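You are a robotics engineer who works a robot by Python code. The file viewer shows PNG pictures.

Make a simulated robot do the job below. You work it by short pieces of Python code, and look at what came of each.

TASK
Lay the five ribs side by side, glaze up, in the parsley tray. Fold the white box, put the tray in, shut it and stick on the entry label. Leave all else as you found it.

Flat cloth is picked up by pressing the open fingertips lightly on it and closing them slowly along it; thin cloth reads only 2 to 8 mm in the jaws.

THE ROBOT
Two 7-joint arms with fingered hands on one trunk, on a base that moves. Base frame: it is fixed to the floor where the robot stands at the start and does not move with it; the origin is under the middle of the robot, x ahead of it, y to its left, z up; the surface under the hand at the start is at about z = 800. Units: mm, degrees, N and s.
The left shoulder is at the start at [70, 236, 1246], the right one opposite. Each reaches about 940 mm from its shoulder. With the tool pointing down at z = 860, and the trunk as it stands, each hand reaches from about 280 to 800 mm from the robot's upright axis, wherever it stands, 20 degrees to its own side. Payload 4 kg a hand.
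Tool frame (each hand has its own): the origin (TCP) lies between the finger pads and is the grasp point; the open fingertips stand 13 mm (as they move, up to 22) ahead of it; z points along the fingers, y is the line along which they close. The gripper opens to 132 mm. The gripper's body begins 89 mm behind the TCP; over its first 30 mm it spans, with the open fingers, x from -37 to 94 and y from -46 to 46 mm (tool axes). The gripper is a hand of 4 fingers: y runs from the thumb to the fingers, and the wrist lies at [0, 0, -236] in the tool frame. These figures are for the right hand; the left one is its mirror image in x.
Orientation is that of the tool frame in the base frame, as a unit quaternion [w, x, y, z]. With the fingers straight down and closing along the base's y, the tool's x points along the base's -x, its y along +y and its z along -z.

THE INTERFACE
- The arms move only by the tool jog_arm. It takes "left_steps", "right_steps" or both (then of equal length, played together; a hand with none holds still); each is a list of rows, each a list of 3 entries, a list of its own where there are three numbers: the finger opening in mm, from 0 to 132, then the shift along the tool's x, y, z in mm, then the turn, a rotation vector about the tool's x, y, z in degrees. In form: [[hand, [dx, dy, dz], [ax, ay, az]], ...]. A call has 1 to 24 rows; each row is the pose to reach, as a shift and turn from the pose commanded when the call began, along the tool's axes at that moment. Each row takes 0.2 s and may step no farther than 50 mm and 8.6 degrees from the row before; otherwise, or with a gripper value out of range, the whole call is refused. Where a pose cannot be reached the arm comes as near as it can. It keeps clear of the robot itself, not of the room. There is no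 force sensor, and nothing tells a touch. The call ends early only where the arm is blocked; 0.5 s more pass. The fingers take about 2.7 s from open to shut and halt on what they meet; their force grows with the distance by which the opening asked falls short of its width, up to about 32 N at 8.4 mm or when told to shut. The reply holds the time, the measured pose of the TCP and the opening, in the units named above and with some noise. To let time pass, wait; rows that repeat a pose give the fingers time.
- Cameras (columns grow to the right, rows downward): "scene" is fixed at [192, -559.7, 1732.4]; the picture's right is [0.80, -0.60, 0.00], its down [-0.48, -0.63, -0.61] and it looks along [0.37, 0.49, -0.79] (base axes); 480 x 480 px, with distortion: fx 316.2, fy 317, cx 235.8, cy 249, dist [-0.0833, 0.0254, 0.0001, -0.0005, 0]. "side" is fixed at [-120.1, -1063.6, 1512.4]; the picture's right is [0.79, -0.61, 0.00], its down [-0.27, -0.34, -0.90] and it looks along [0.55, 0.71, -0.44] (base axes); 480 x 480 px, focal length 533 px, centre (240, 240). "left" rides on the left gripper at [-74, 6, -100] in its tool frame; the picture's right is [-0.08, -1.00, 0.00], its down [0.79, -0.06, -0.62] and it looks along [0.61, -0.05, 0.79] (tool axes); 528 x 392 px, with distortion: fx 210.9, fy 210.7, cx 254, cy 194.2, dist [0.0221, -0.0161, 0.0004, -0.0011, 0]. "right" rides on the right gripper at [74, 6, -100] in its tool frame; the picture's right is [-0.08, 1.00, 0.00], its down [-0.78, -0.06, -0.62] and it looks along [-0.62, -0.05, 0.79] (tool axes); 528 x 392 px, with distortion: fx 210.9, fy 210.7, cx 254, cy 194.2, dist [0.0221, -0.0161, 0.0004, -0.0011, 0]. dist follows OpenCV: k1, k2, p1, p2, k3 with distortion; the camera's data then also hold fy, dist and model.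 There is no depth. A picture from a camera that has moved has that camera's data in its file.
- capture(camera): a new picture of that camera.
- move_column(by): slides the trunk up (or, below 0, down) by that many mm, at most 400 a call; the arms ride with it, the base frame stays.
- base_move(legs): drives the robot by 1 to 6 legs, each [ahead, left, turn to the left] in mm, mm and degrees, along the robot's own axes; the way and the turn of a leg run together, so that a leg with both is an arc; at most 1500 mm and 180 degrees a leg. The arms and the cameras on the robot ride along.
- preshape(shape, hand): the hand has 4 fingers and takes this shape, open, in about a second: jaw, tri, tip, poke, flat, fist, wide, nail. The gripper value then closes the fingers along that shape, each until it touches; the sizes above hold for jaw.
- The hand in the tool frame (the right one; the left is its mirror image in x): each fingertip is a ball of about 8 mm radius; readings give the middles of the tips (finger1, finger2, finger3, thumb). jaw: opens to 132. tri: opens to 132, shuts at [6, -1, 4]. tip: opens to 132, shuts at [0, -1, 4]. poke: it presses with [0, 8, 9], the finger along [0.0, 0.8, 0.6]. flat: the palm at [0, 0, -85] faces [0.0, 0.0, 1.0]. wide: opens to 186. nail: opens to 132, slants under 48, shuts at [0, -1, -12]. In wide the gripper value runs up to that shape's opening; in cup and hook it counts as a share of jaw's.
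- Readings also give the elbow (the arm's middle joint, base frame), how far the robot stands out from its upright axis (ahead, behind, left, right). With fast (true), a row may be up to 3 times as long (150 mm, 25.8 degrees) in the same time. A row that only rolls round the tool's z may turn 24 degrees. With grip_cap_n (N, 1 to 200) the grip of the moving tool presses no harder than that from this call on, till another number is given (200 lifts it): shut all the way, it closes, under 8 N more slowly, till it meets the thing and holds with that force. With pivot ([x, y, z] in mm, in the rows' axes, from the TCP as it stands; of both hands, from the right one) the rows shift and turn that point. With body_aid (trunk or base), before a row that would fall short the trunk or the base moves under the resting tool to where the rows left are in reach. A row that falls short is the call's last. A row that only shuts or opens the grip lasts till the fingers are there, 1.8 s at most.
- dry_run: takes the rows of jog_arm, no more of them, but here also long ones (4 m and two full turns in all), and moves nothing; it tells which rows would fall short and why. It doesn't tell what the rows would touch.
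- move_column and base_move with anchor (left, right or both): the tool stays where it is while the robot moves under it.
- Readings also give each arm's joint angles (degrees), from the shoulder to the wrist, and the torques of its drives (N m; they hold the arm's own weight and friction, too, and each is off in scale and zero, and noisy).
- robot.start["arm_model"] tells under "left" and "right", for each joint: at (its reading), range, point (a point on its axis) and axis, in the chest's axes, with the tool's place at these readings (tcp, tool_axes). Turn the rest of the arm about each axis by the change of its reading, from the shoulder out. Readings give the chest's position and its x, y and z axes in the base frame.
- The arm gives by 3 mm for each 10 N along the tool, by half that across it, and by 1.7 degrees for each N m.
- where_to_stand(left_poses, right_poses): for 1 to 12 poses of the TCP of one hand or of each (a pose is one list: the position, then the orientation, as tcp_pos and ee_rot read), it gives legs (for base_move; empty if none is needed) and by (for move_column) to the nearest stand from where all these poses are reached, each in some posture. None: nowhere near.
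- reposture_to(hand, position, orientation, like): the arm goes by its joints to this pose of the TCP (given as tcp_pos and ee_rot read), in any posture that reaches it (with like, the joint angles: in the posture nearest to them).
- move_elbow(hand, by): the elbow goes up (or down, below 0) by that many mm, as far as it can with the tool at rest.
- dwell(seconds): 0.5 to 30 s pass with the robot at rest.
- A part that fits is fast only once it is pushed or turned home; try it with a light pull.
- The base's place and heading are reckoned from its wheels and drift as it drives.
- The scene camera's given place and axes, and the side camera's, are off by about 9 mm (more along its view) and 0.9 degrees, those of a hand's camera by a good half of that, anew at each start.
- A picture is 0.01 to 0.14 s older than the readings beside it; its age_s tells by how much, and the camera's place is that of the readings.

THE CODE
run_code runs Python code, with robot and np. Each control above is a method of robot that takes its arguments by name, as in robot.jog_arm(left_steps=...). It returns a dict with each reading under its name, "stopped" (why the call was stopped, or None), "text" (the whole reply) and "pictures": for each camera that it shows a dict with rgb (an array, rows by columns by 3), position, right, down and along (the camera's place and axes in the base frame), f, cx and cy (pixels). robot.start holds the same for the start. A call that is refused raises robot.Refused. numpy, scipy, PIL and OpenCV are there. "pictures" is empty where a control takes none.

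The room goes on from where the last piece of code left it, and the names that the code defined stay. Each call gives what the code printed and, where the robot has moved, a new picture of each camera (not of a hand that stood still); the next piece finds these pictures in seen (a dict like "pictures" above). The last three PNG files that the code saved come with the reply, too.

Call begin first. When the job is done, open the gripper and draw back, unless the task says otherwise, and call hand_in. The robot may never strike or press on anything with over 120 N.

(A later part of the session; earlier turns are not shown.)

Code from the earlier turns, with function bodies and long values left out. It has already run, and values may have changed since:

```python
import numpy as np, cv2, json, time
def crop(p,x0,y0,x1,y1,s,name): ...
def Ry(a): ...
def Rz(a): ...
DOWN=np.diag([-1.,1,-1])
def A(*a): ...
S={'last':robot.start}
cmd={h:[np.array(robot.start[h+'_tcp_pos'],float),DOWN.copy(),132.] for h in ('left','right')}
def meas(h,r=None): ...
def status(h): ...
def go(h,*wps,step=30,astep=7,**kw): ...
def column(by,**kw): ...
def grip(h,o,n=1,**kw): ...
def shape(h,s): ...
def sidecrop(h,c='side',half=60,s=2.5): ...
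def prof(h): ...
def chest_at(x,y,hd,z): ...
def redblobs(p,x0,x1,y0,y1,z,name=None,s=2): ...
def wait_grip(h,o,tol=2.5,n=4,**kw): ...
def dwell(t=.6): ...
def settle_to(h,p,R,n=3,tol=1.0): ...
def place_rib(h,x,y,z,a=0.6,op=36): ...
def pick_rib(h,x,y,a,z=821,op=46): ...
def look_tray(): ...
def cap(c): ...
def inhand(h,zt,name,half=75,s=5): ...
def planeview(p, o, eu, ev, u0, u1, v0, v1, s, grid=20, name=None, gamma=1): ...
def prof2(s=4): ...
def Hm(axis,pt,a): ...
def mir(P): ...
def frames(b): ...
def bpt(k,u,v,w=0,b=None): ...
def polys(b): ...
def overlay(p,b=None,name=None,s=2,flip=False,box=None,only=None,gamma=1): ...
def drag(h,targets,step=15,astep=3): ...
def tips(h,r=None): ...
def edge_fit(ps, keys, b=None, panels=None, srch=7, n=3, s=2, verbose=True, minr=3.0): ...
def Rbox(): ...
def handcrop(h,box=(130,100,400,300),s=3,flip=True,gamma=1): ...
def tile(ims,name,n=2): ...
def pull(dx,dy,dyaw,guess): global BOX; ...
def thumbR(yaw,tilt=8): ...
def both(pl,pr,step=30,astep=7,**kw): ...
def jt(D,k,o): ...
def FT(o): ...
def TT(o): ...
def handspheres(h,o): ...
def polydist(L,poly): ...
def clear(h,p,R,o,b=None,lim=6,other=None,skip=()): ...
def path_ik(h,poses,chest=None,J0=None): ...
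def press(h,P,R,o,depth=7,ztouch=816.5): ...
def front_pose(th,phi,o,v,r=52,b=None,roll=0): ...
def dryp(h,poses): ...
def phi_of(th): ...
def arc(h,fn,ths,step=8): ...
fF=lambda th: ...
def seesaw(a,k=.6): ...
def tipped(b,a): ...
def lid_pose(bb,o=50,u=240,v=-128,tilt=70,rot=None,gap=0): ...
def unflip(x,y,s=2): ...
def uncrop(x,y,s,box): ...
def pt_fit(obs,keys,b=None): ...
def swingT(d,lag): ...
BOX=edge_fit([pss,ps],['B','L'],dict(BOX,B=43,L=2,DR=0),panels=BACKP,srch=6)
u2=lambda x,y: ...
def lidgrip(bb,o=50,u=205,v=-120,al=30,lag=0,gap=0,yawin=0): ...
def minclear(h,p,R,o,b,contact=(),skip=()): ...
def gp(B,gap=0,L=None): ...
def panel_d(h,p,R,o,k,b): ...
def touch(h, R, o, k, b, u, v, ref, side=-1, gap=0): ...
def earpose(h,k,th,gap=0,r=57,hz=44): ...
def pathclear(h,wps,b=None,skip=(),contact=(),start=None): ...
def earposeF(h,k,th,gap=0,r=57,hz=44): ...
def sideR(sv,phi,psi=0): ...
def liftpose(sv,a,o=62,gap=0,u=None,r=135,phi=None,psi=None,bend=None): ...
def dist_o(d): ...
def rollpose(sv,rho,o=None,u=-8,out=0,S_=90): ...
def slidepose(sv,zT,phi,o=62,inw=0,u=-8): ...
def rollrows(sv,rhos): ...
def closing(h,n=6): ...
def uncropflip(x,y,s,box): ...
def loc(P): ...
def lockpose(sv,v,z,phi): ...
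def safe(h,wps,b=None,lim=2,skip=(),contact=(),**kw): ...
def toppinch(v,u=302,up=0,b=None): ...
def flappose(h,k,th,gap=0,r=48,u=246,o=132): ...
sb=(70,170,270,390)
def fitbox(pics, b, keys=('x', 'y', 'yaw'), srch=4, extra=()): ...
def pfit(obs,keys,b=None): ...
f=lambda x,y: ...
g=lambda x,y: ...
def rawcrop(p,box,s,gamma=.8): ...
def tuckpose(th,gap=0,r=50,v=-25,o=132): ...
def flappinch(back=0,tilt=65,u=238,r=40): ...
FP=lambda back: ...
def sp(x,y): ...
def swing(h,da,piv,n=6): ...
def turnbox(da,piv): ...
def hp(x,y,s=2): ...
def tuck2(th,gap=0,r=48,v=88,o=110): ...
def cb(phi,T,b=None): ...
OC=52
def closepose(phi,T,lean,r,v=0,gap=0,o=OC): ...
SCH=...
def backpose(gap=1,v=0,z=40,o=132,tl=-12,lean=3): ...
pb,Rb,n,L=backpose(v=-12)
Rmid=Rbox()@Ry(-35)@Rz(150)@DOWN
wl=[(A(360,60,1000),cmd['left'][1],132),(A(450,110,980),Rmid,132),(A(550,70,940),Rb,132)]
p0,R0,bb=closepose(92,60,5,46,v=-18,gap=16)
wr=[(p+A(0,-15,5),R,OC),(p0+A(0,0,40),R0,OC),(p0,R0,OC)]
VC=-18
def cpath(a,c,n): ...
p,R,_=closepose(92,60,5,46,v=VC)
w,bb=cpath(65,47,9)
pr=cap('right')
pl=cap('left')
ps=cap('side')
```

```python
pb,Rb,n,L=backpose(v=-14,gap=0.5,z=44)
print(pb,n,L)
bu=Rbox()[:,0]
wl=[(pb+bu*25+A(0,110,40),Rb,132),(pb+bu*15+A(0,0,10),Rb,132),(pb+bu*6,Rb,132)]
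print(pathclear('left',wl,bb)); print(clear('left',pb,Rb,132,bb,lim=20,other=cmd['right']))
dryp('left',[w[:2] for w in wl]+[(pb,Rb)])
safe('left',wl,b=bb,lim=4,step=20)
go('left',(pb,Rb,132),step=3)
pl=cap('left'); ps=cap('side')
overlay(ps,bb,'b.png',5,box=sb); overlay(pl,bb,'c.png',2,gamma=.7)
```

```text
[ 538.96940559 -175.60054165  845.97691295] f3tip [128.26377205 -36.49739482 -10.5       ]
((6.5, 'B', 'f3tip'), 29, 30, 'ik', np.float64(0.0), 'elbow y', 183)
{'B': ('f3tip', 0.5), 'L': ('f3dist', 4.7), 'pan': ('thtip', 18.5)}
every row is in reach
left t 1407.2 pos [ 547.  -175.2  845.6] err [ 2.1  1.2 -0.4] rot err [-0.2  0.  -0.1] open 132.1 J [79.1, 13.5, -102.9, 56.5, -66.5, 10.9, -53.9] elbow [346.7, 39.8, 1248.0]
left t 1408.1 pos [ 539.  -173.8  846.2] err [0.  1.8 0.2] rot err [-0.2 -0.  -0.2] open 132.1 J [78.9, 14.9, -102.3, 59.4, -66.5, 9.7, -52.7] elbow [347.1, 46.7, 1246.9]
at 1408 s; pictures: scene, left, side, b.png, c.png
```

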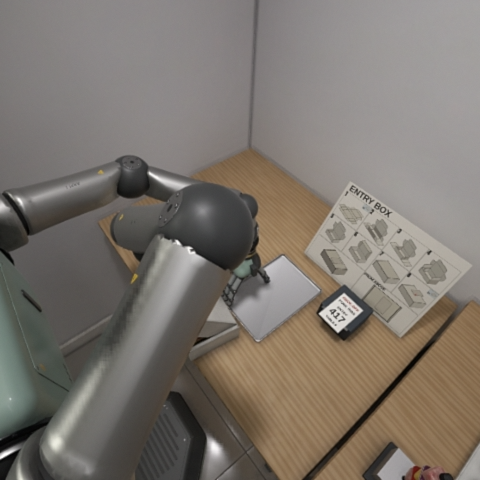

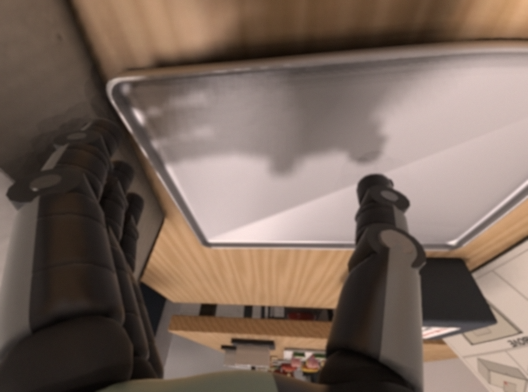

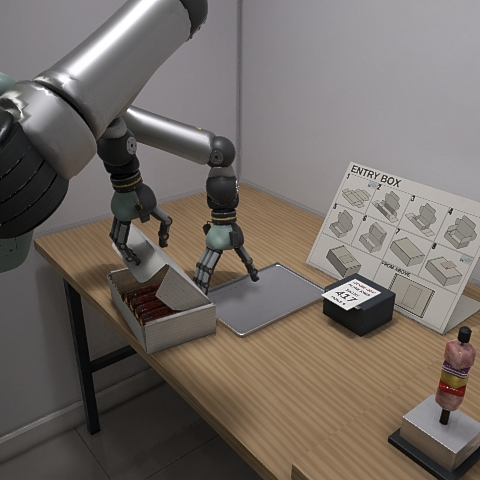

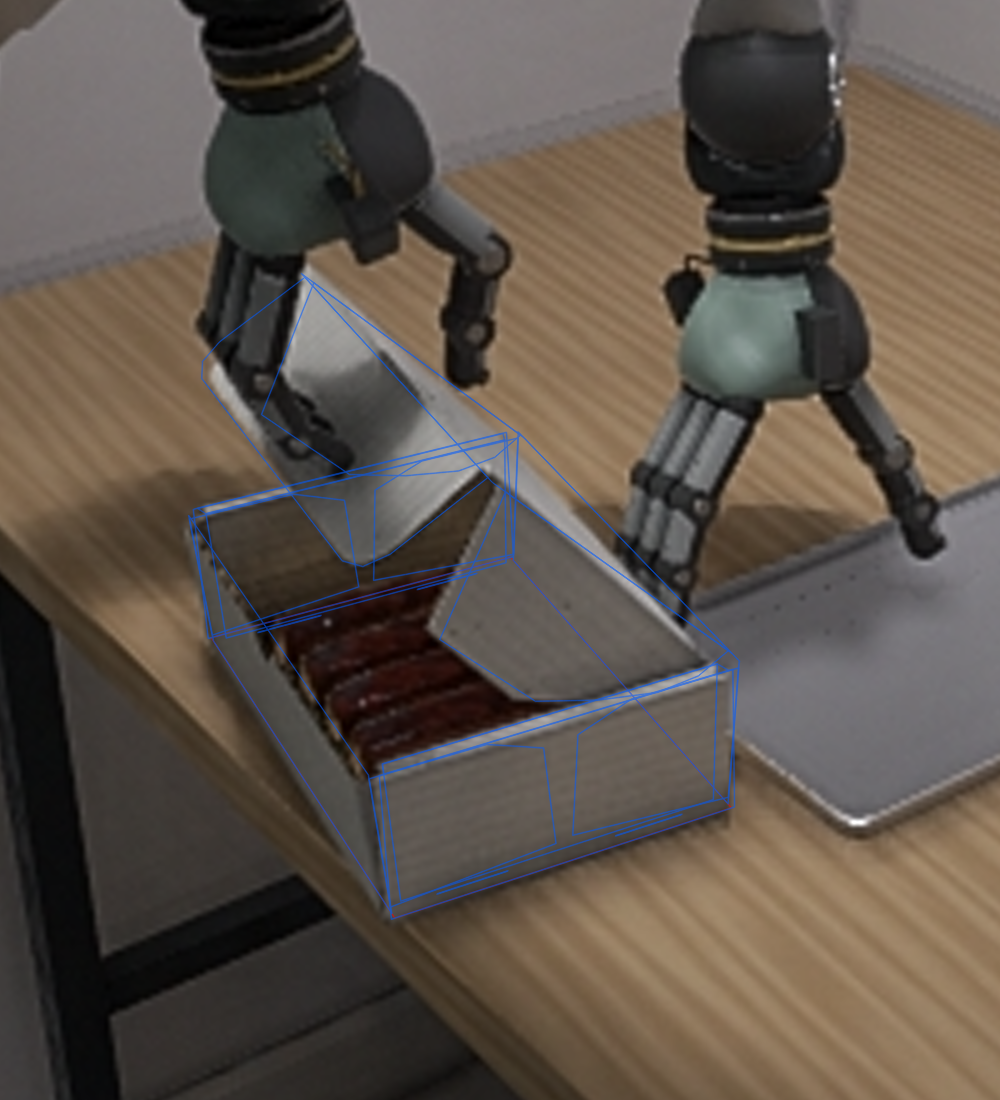

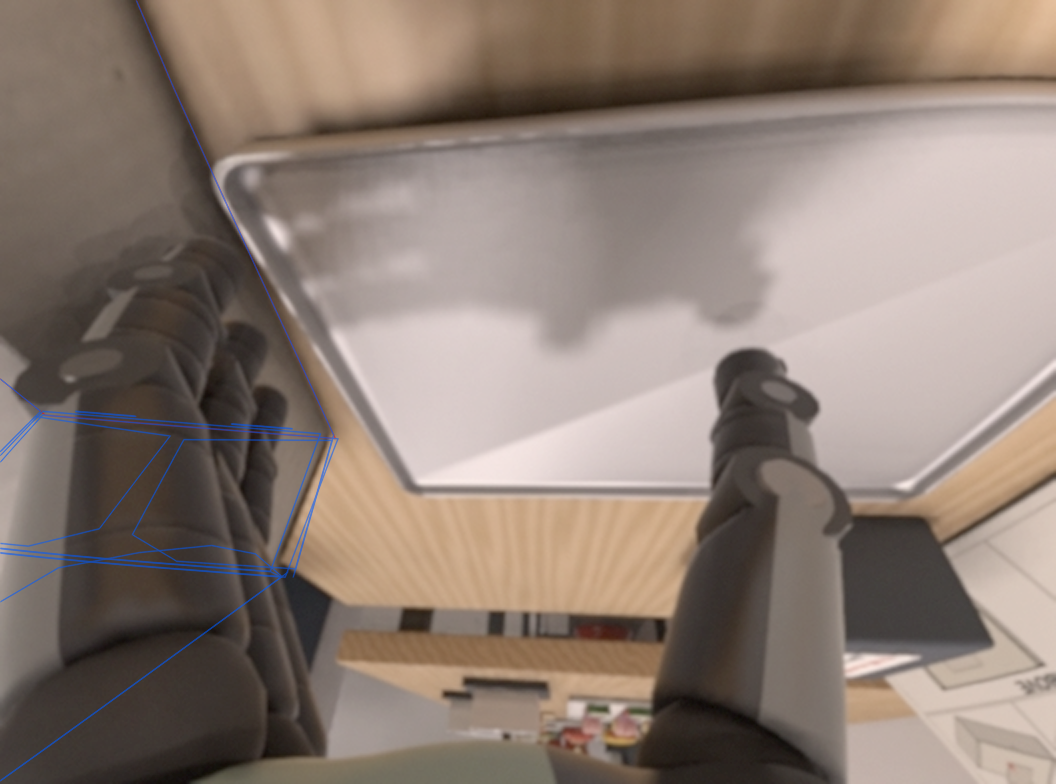

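```python
w,bb=cpath(47,31,10); go('right',*w,step=5); dwell(.5)
pr=cap('right'); ps=cap('side'); pl=cap('left')
overlay(pr,bb,'a.png',2);  overlay(ps,bb,'b.png',8,box=(90,240,230,370)); status('left'); print(S['last']['right_fingertips'],S['last']['left_fingertips'])
```

```text
right t 1411.1 pos [ 329.8 -149.1  944. ] err [0.1 1.6 0.9] rot err [0.  0.2 0. ] open 51.8 J [106.7, -17.9, -115.7, 108.1, -69.4, -8.8, 42.5] elbow [319.8, -348.2, 1397.6]
left t 1411.6 pos [ 538.9 -173.7  846.2] err [-0.1  1.9  0.2] rot err [-0.2 -0.  -0.2] open 132.1 J [79.1, 14.9, -102.2, 59.5, -66.7, 9.7, -52.6] elbow [345.8, 47.7, 1242.7]
[[23.1, 32.5, 5.2], [-0.5, 33.6, 5.1], [-23.0, 33.8, 5.3], [-0.5, -35.3, 4.6]] [[-23.6, 74.2, 4.7], [0.0, 73.6, 4.7], [23.4, 73.6, 5.1], [-0.3, -75.7, 5.2]]
at 1412 s; pictures: scene, right, side, a.png, b.png
```

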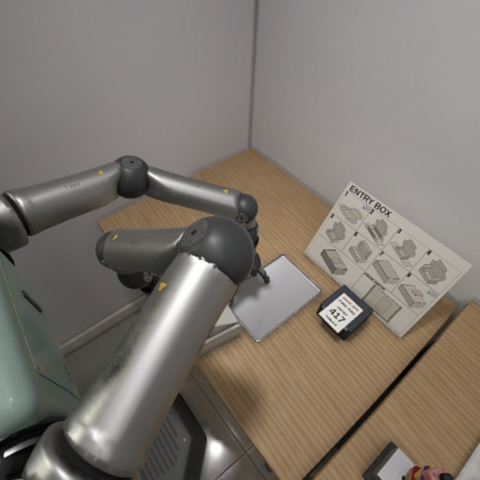

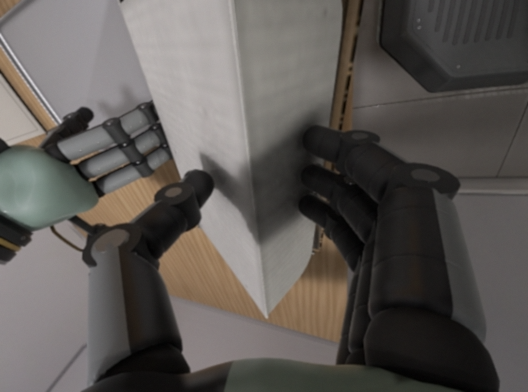

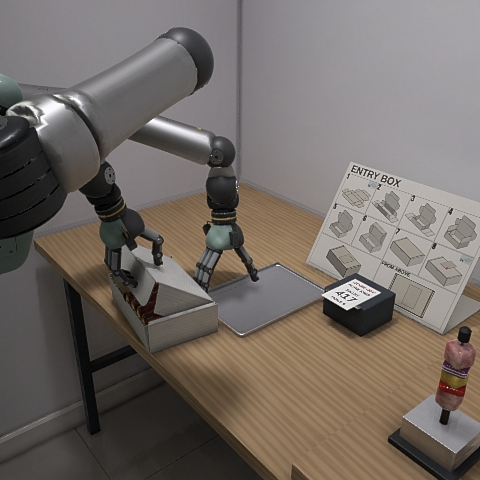

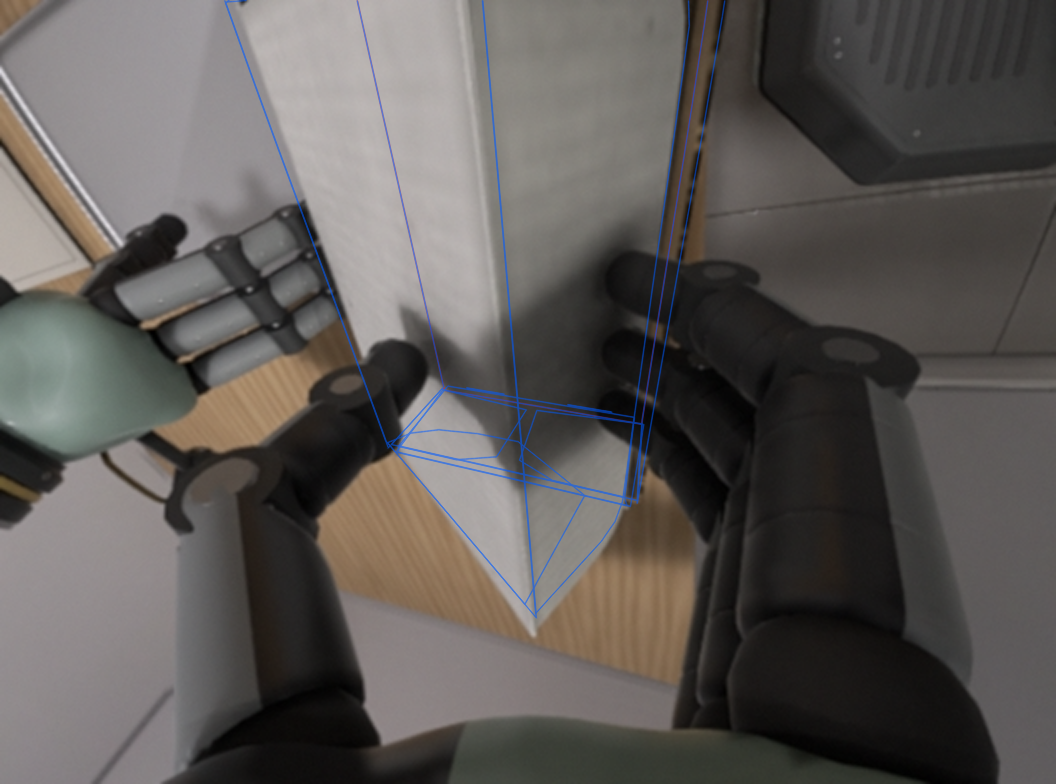

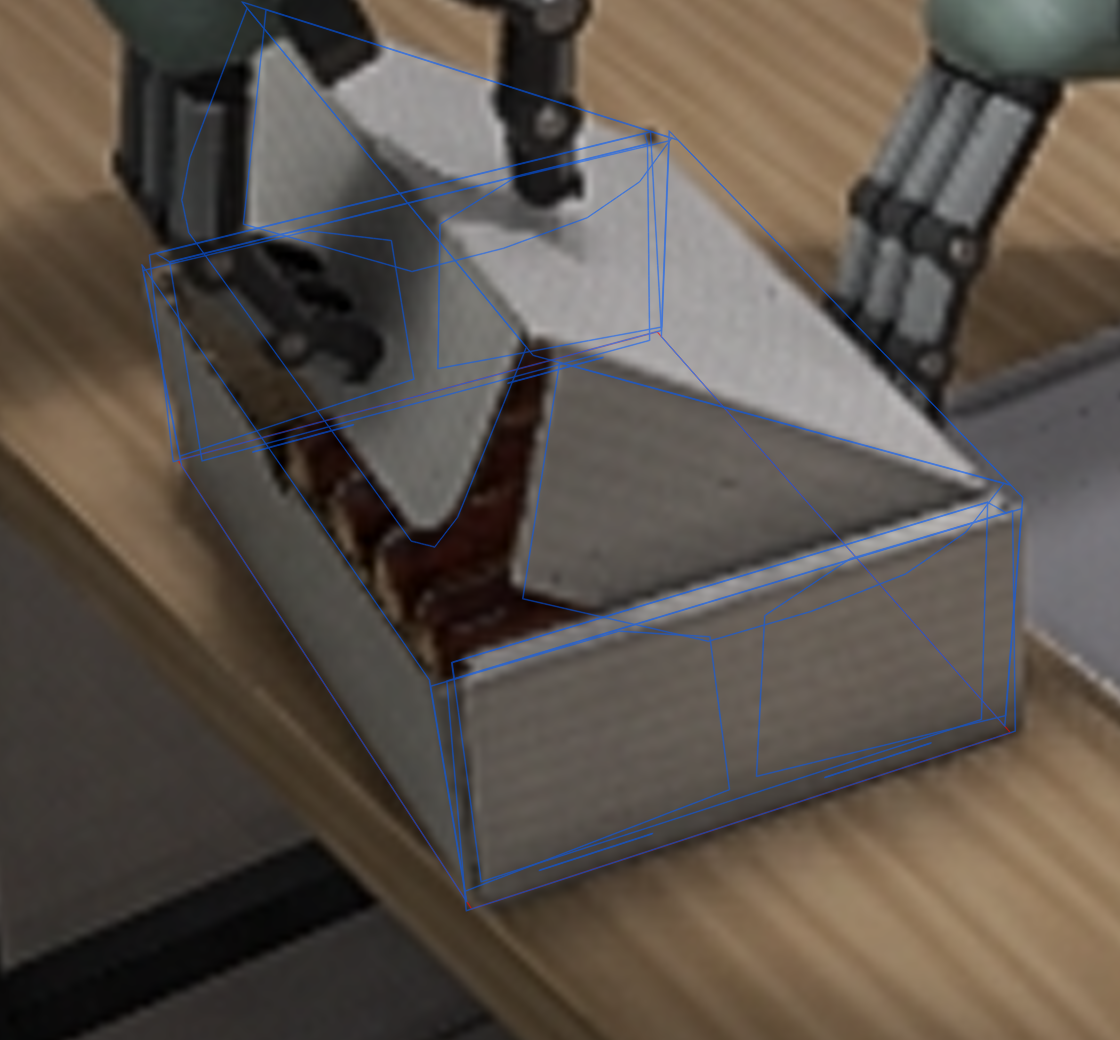

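```python
w,bb=cpath(31,24,6); go('right',*w,step=5); dwell(.5)
pr=cap('right'); ps=cap('side')
crop(pr,230,0,430,300,3,'a.png');  overlay(ps,bb,'b.png',8,box=(90,240,230,370)); status('left')
```

```text
right t 1413.3 pos [ 326.5 -149.7  926. ] err [-0.4  0.6  1. ] rot err [0.1 0.3 0.1] open 52.1 J [104.7, -20.2, -118.2, 107.3, -69.4, -12.1, 44.2] elbow [319.7, -336.1, 1386.2]
left t 1413.8 pos [ 539.  -173.7  846.3] err [0.  1.9 0.3] rot err [-0.2 -0.  -0.2] open 132.1 J [79.1, 14.9, -102.3, 59.5, -66.7, 9.8, -52.6] elbow [345.8, 47.7, 1242.7]
at 1414 s; pictures: scene, right, side, a.png, b.png
```

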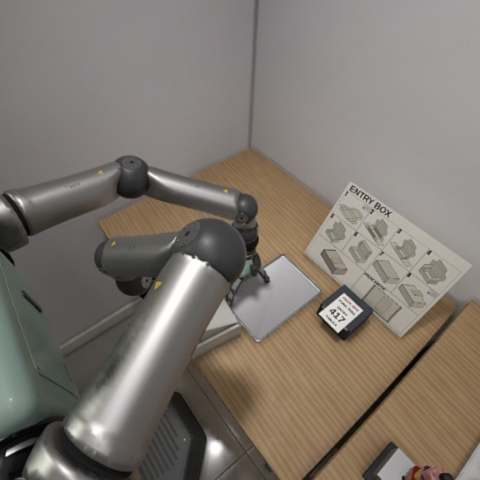

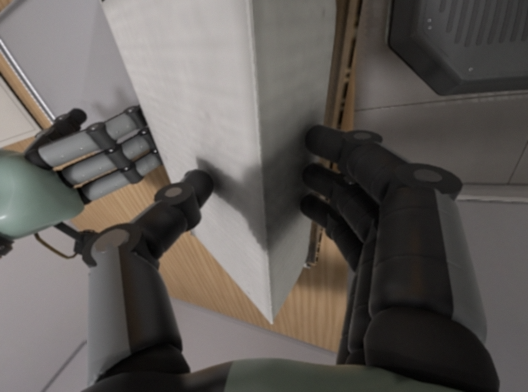

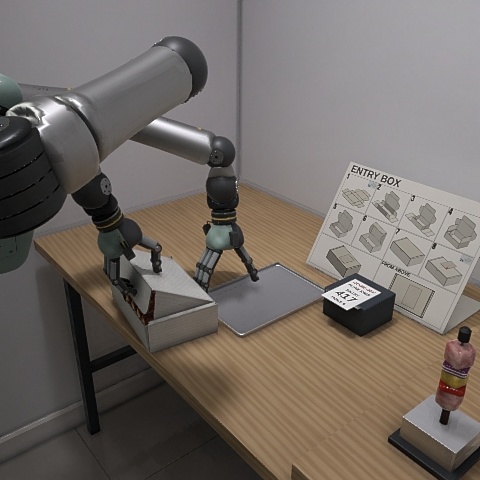

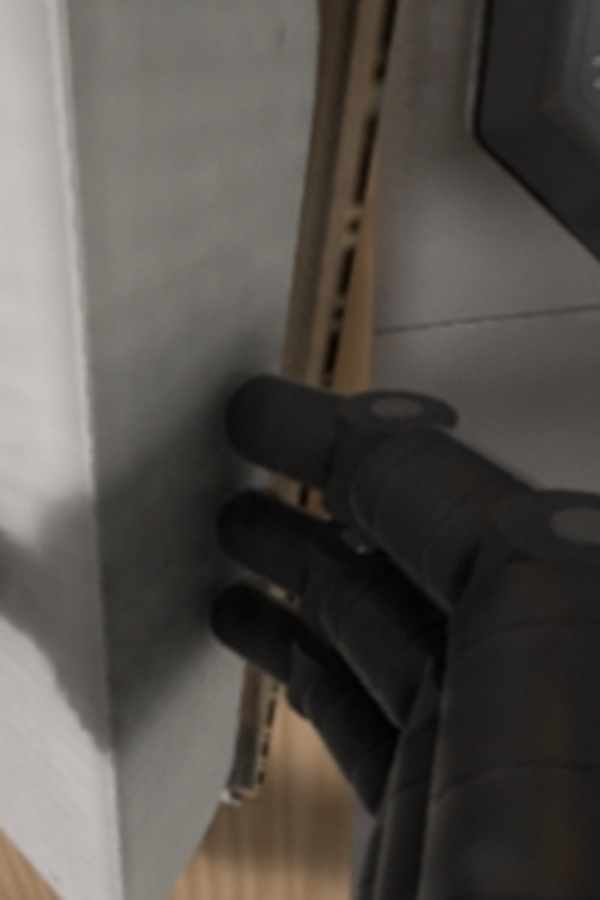

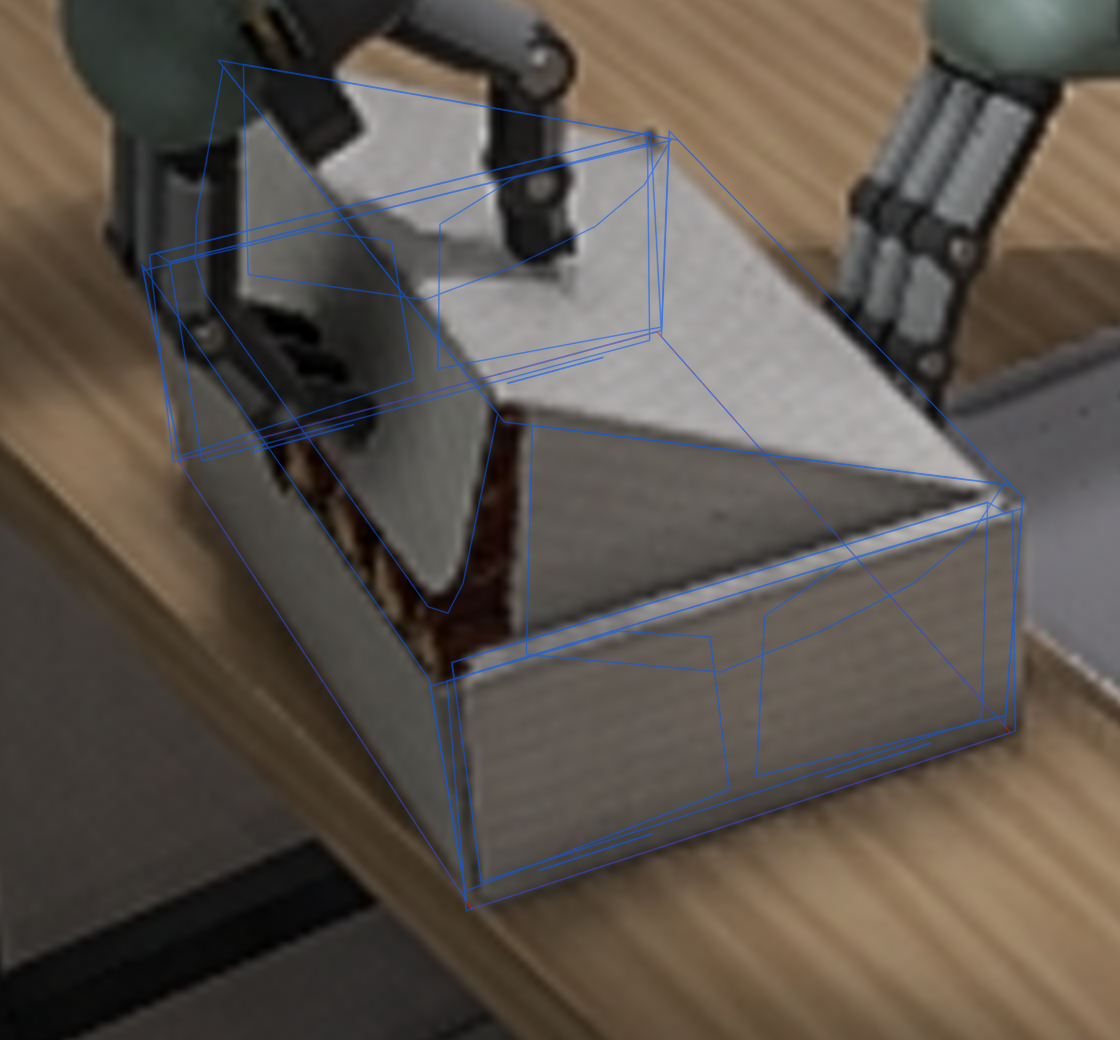

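```python
SCH=[s for s in SCH if s[0]>=21]+[(17.5,94,-23,35)]
w,bb=cpath(24,17.5,6)
print(clear('right',*w[-1],bb,lim=14))
go('right',*w,step=5); dwell(.5)
pr=cap('right'); ps=cap('side')
crop(pr,130,0,430,330,3,'a.png');  overlay(ps,bb,'b.png',8,box=(90,240,230,370)); status('left')
p,R=meas('right'); th=p+R@TT(OC); fi=p+R@FT(OC); print(loc(th),loc(fi),panel_d('right',p,R,OC,'L',bb))
```

```text
{'F': ('f1tip', 8.4), 'L': ('thtip', -0.1), 'T': ('f2tip', -1.0)}
right t 1415.4 pos [ 321.5 -149.4  909.6] err [0.3 0.1 1.1] rot err [ 0.1 -0.3 -0.1] open 52.5 J [101.0, -22.5, -120.1, 105.8, -71.1, -15.8, 46.3] elbow [317.6, -322.7, 1367.8]
left t 1415.9 pos [ 538.9 -173.7  846.2] err [-0.1  1.9  0.2] rot err [-0.2 -0.  -0.2] open 132.1 J [78.7, 14.6, -102.5, 58.9, -66.3, 9.8, -52.9] elbow [341.9, 47.4, 1252.0]
[-16.3 -18.  118.5] [-79.8 -17.8  89.9] (np.float64(1.2984050556288693), 'thtip', array([264.47431353, -17.97843456, -11.99840506]))
at 1416 s; pictures: scene, right, side, a.png, b.png
```

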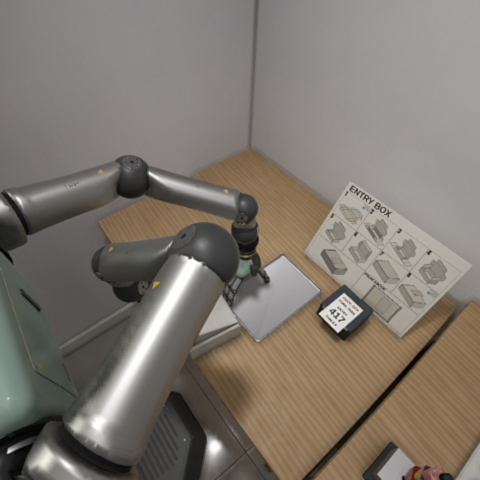

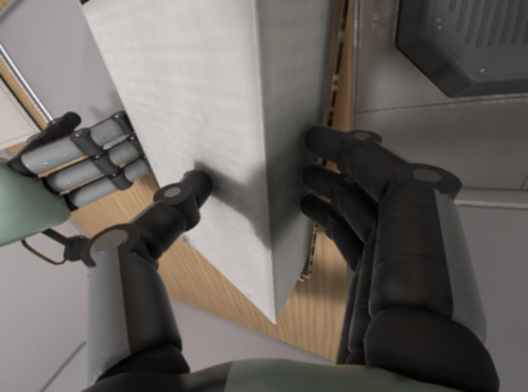

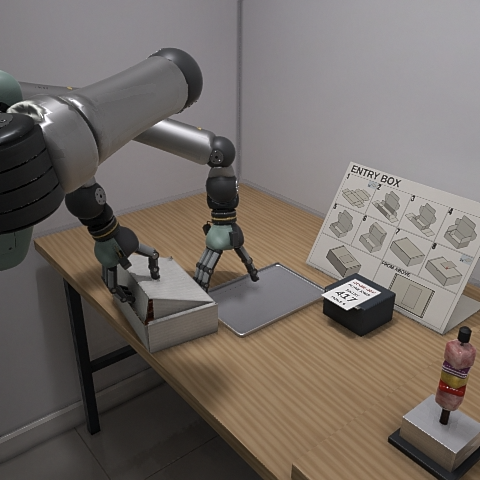

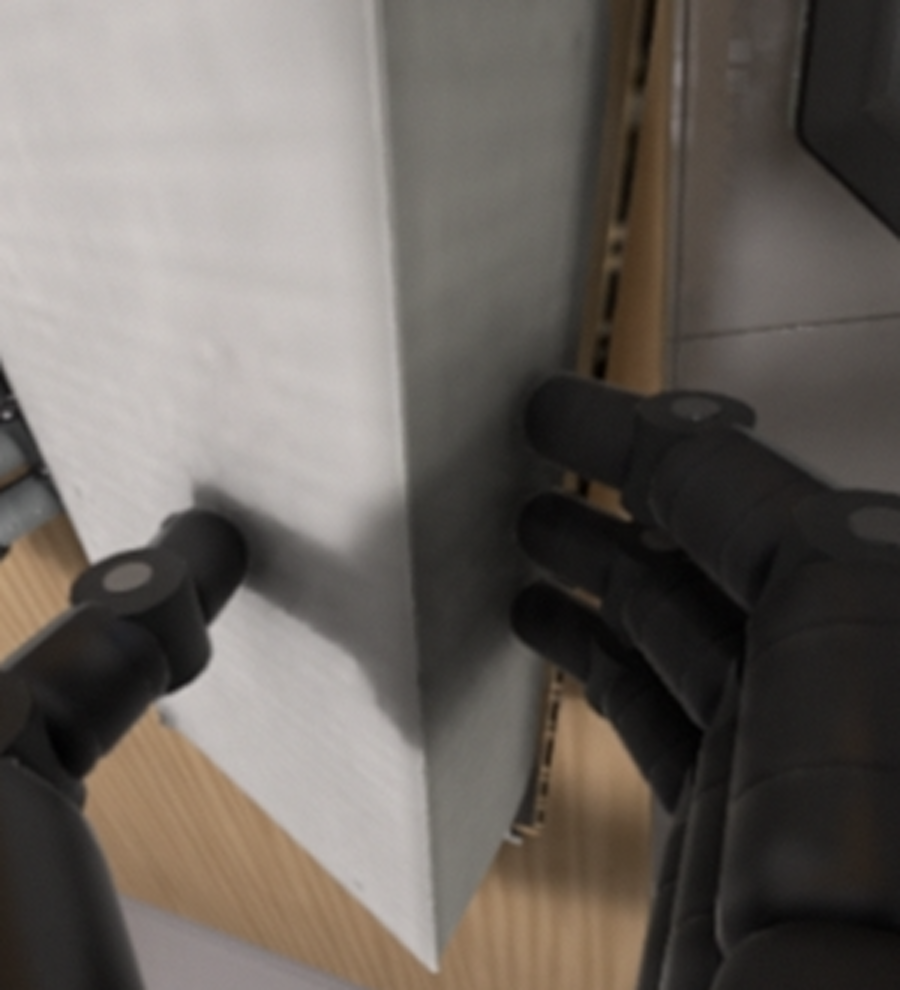

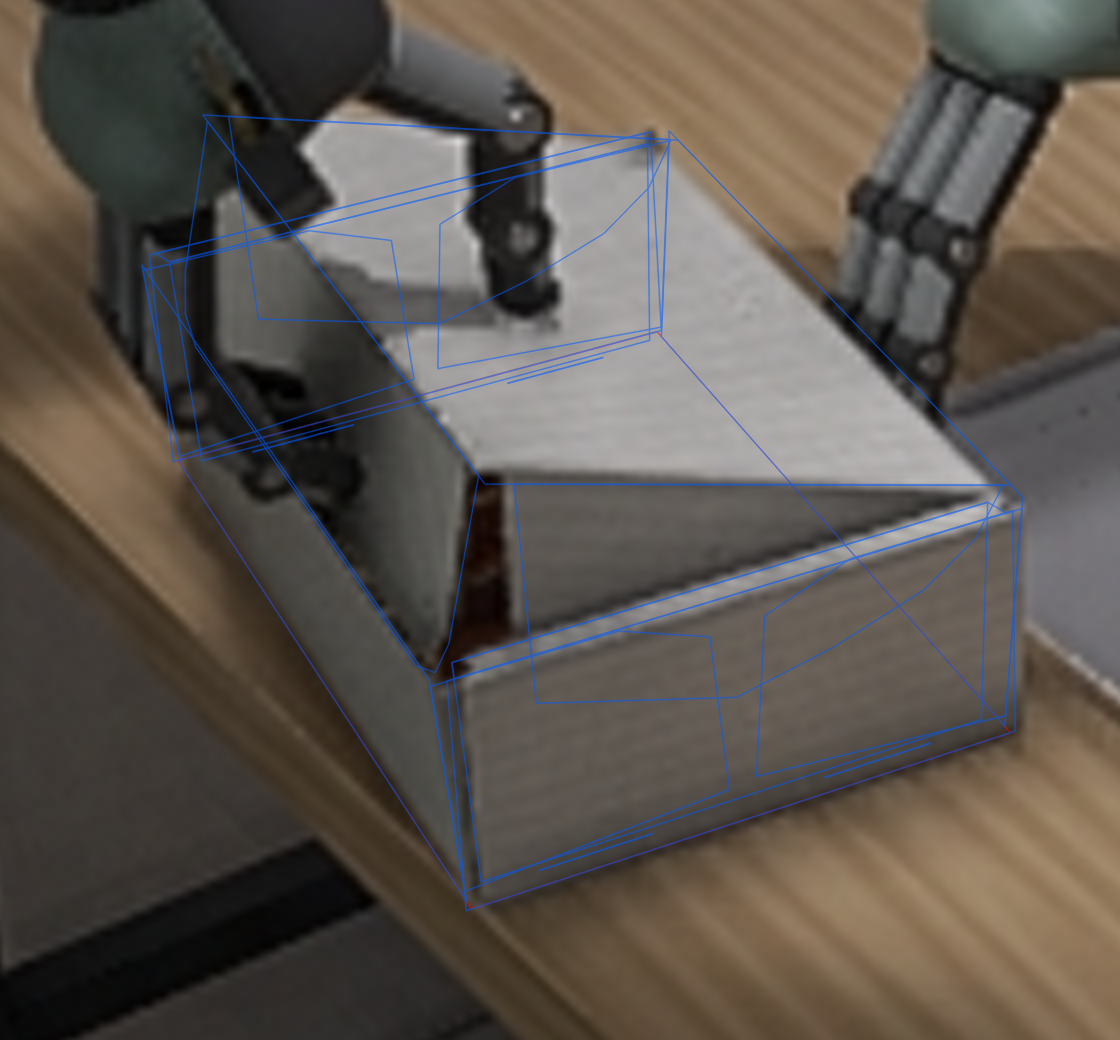

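```python
def thumbpose(phi,lean,s=264.5,v=VC,o=OC):
    bb=cb(phi,88); R=Rbox()@Ry(lean)@Rz(90)@DOWN
    return bpt('L',s,v,-10.7,bb)-R@TT(o),R,o
w=[thumbpose(ph,le,s) for ph,le,s in zip(np.linspace(17.5,9,9)[1:],np.linspace(-23,4,9)[1:],np.linspace(264.5,262,9)[1:])]
for ph,x in zip(np.linspace(17.5,9,9)[1:],w): print(clear('right',*x,cb(ph,88),lim=14,other=cmd['left']))
go('right',*w,step=8); dwell(.5); bb=cb(9,88)
pr=cap('right'); ps=cap('side')
crop(pr,130,0,430,330,3,'a.png');  overlay(ps,bb,'b.png',8,box=(90,240,230,370)); status('left')
```

```text
{'F': ('f1tip', 9.8), 'L': ('thtip', 0.0), 'T': ('f3tip', -1.2)}
{'F': ('f2tip', 11.5), 'L': ('thtip', 0.0), 'T': ('f3tip', 1.7)}
{'F': ('f3tip', 13.4), 'L': ('thtip', 0.0), 'T': ('f3tip', 4.3)}
{'L': ('thtip', -0.0), 'T': ('f1tip', 6.5)}
{'L': ('thtip', -0.0), 'T': ('f1tip', 8.3)}
{'L': ('thtip', 0.0), 'T': ('f2tip', 9.8)}
{'L': ('thtip', 0.0), 'T': ('f1tip', 10.8)}
{'L': ('thtip', 0.0), 'T': ('f1tip', 11.6)}
right t 1418.0 pos [ 319.7 -150.   911.4] err [ 2.6 -1.1  2. ] rot err [ 0.1 -0.4 -0.2] open 51.1 J [97.2, -7.8, -115.4, 97.1, -61.6, 6.9, 22.5] elbow [349.2, -407.5, 1348.7]
left t 1418.5 pos [ 539.3 -173.8  846.1] err [0.3 1.8 0.1] rot err [-0.2 -0.  -0.2] open 132.1 J [78.7, 14.8, -102.4, 59.1, -66.3, 9.7, -52.8] elbow [341.9, 47.4, 1252.0]
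at 1418 s; pictures: scene, right, side, a.png, b.png
```

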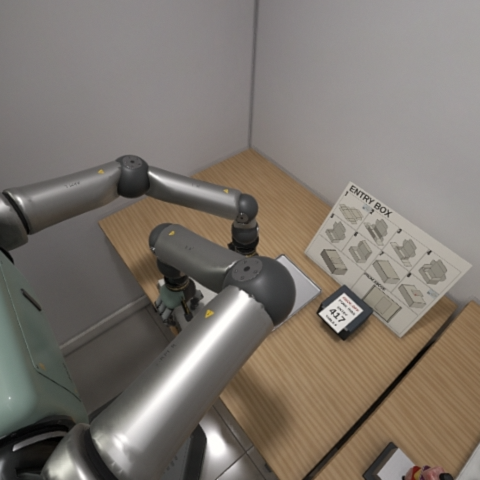

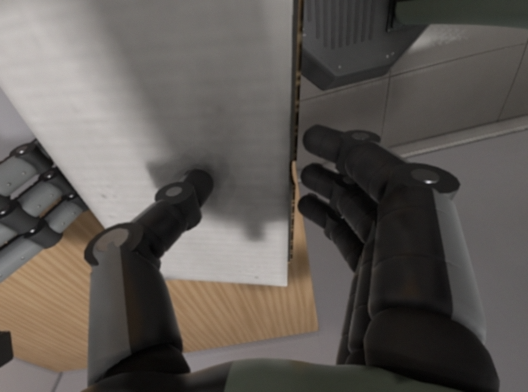

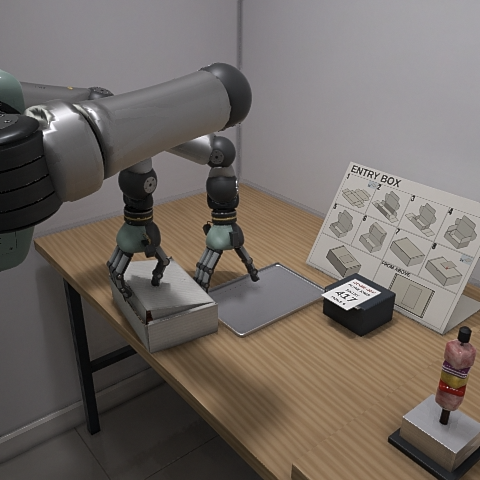

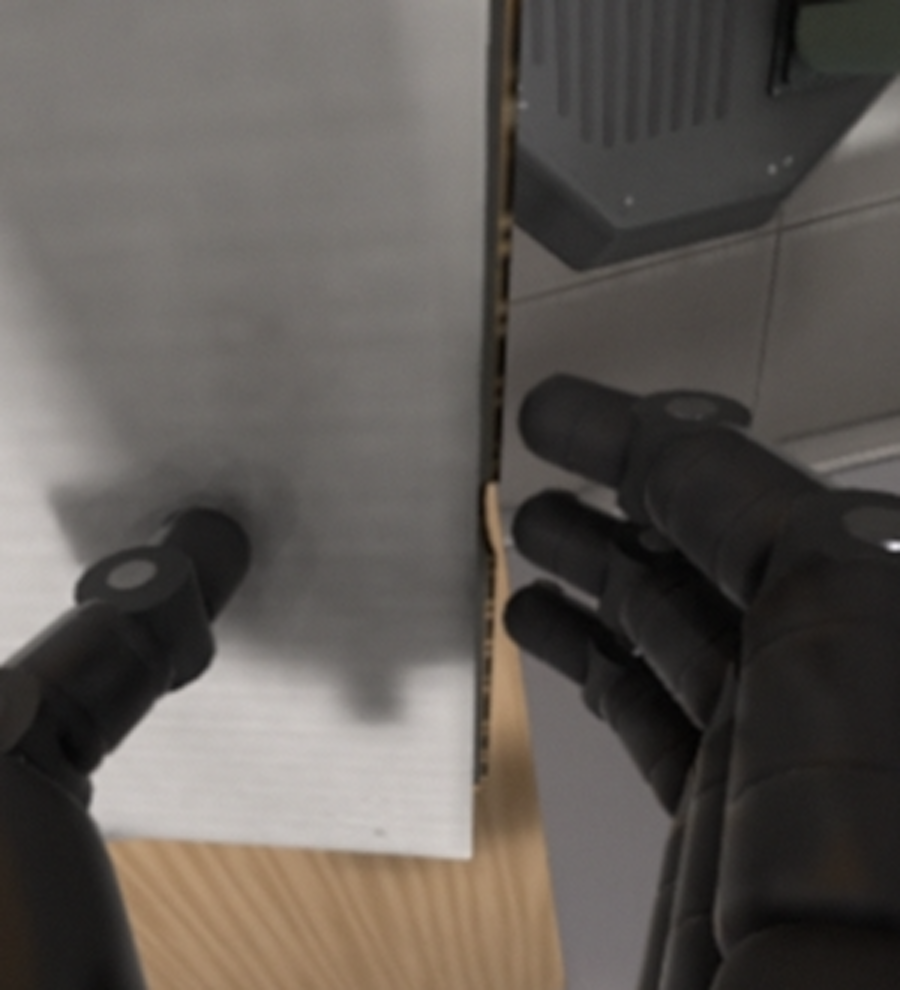

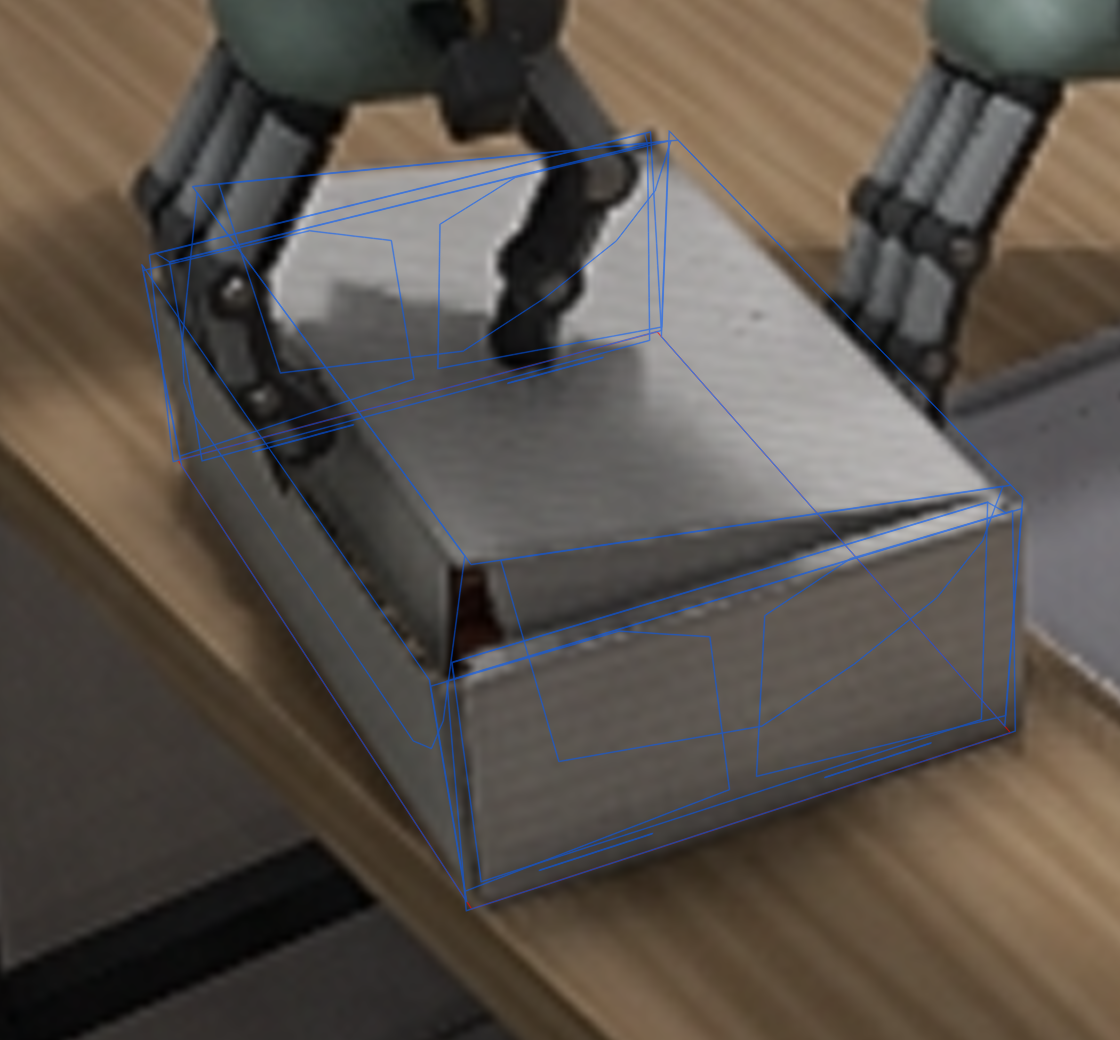

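```python
w=[thumbpose(ph,le,262) for ph,le in zip(np.linspace(9,0,9)[1:],np.linspace(4,7,9)[1:])]
print(clear('right',*w[-1],cb(0,85),lim=14,other=cmd['left']))
go('right',*w,step=8); dwell(.5); bb=cb(0,85)
pr=cap('right'); ps=cap('side')
crop(pr,130,0,430,330,3,'a.png');  overlay(ps,bb,'b.png',8,box=(90,240,230,370)); crop(ps,90,240,230,370,8,'c.png'); status('right'); print(S['last']['right_fingertips'],S['last']['right_joint torques'])
```

```text
{'F': ('f1tip', 11.6), 'L': ('thtip', -0.0)}
right t 1420.4 pos [ 315.4 -149.7  894.2] err [ 0.9 -1.2 -0.2] rot err [ 0.1 -0.3 -0. ] open 51.2 J [94.8, -7.6, -116.4, 94.3, -60.3, 9.0, 19.7] elbow [349.2, -410.4, 1339.6]
right t 1421.0 pos [ 315.3 -149.7  894.5] err [ 0.8 -1.2  0.1] rot err [ 0.1 -0.3 -0. ] open 50.5 J [94.9, -7.6, -116.4, 94.4, -60.4, 9.0, 19.7] elbow [349.2, -410.4, 1339.6]
[[23.3, 35.2, 6.0], [-0.3, 34.1, 5.0], [-22.5, 34.0, 5.9], [0.0, -35.1, 3.6]] [16.53, 0.84, 7.52, -0.84, 0.16, 0.18, 0.03]
at 1421 s; pictures: scene, right, side, a.png, b.png, c.png
```

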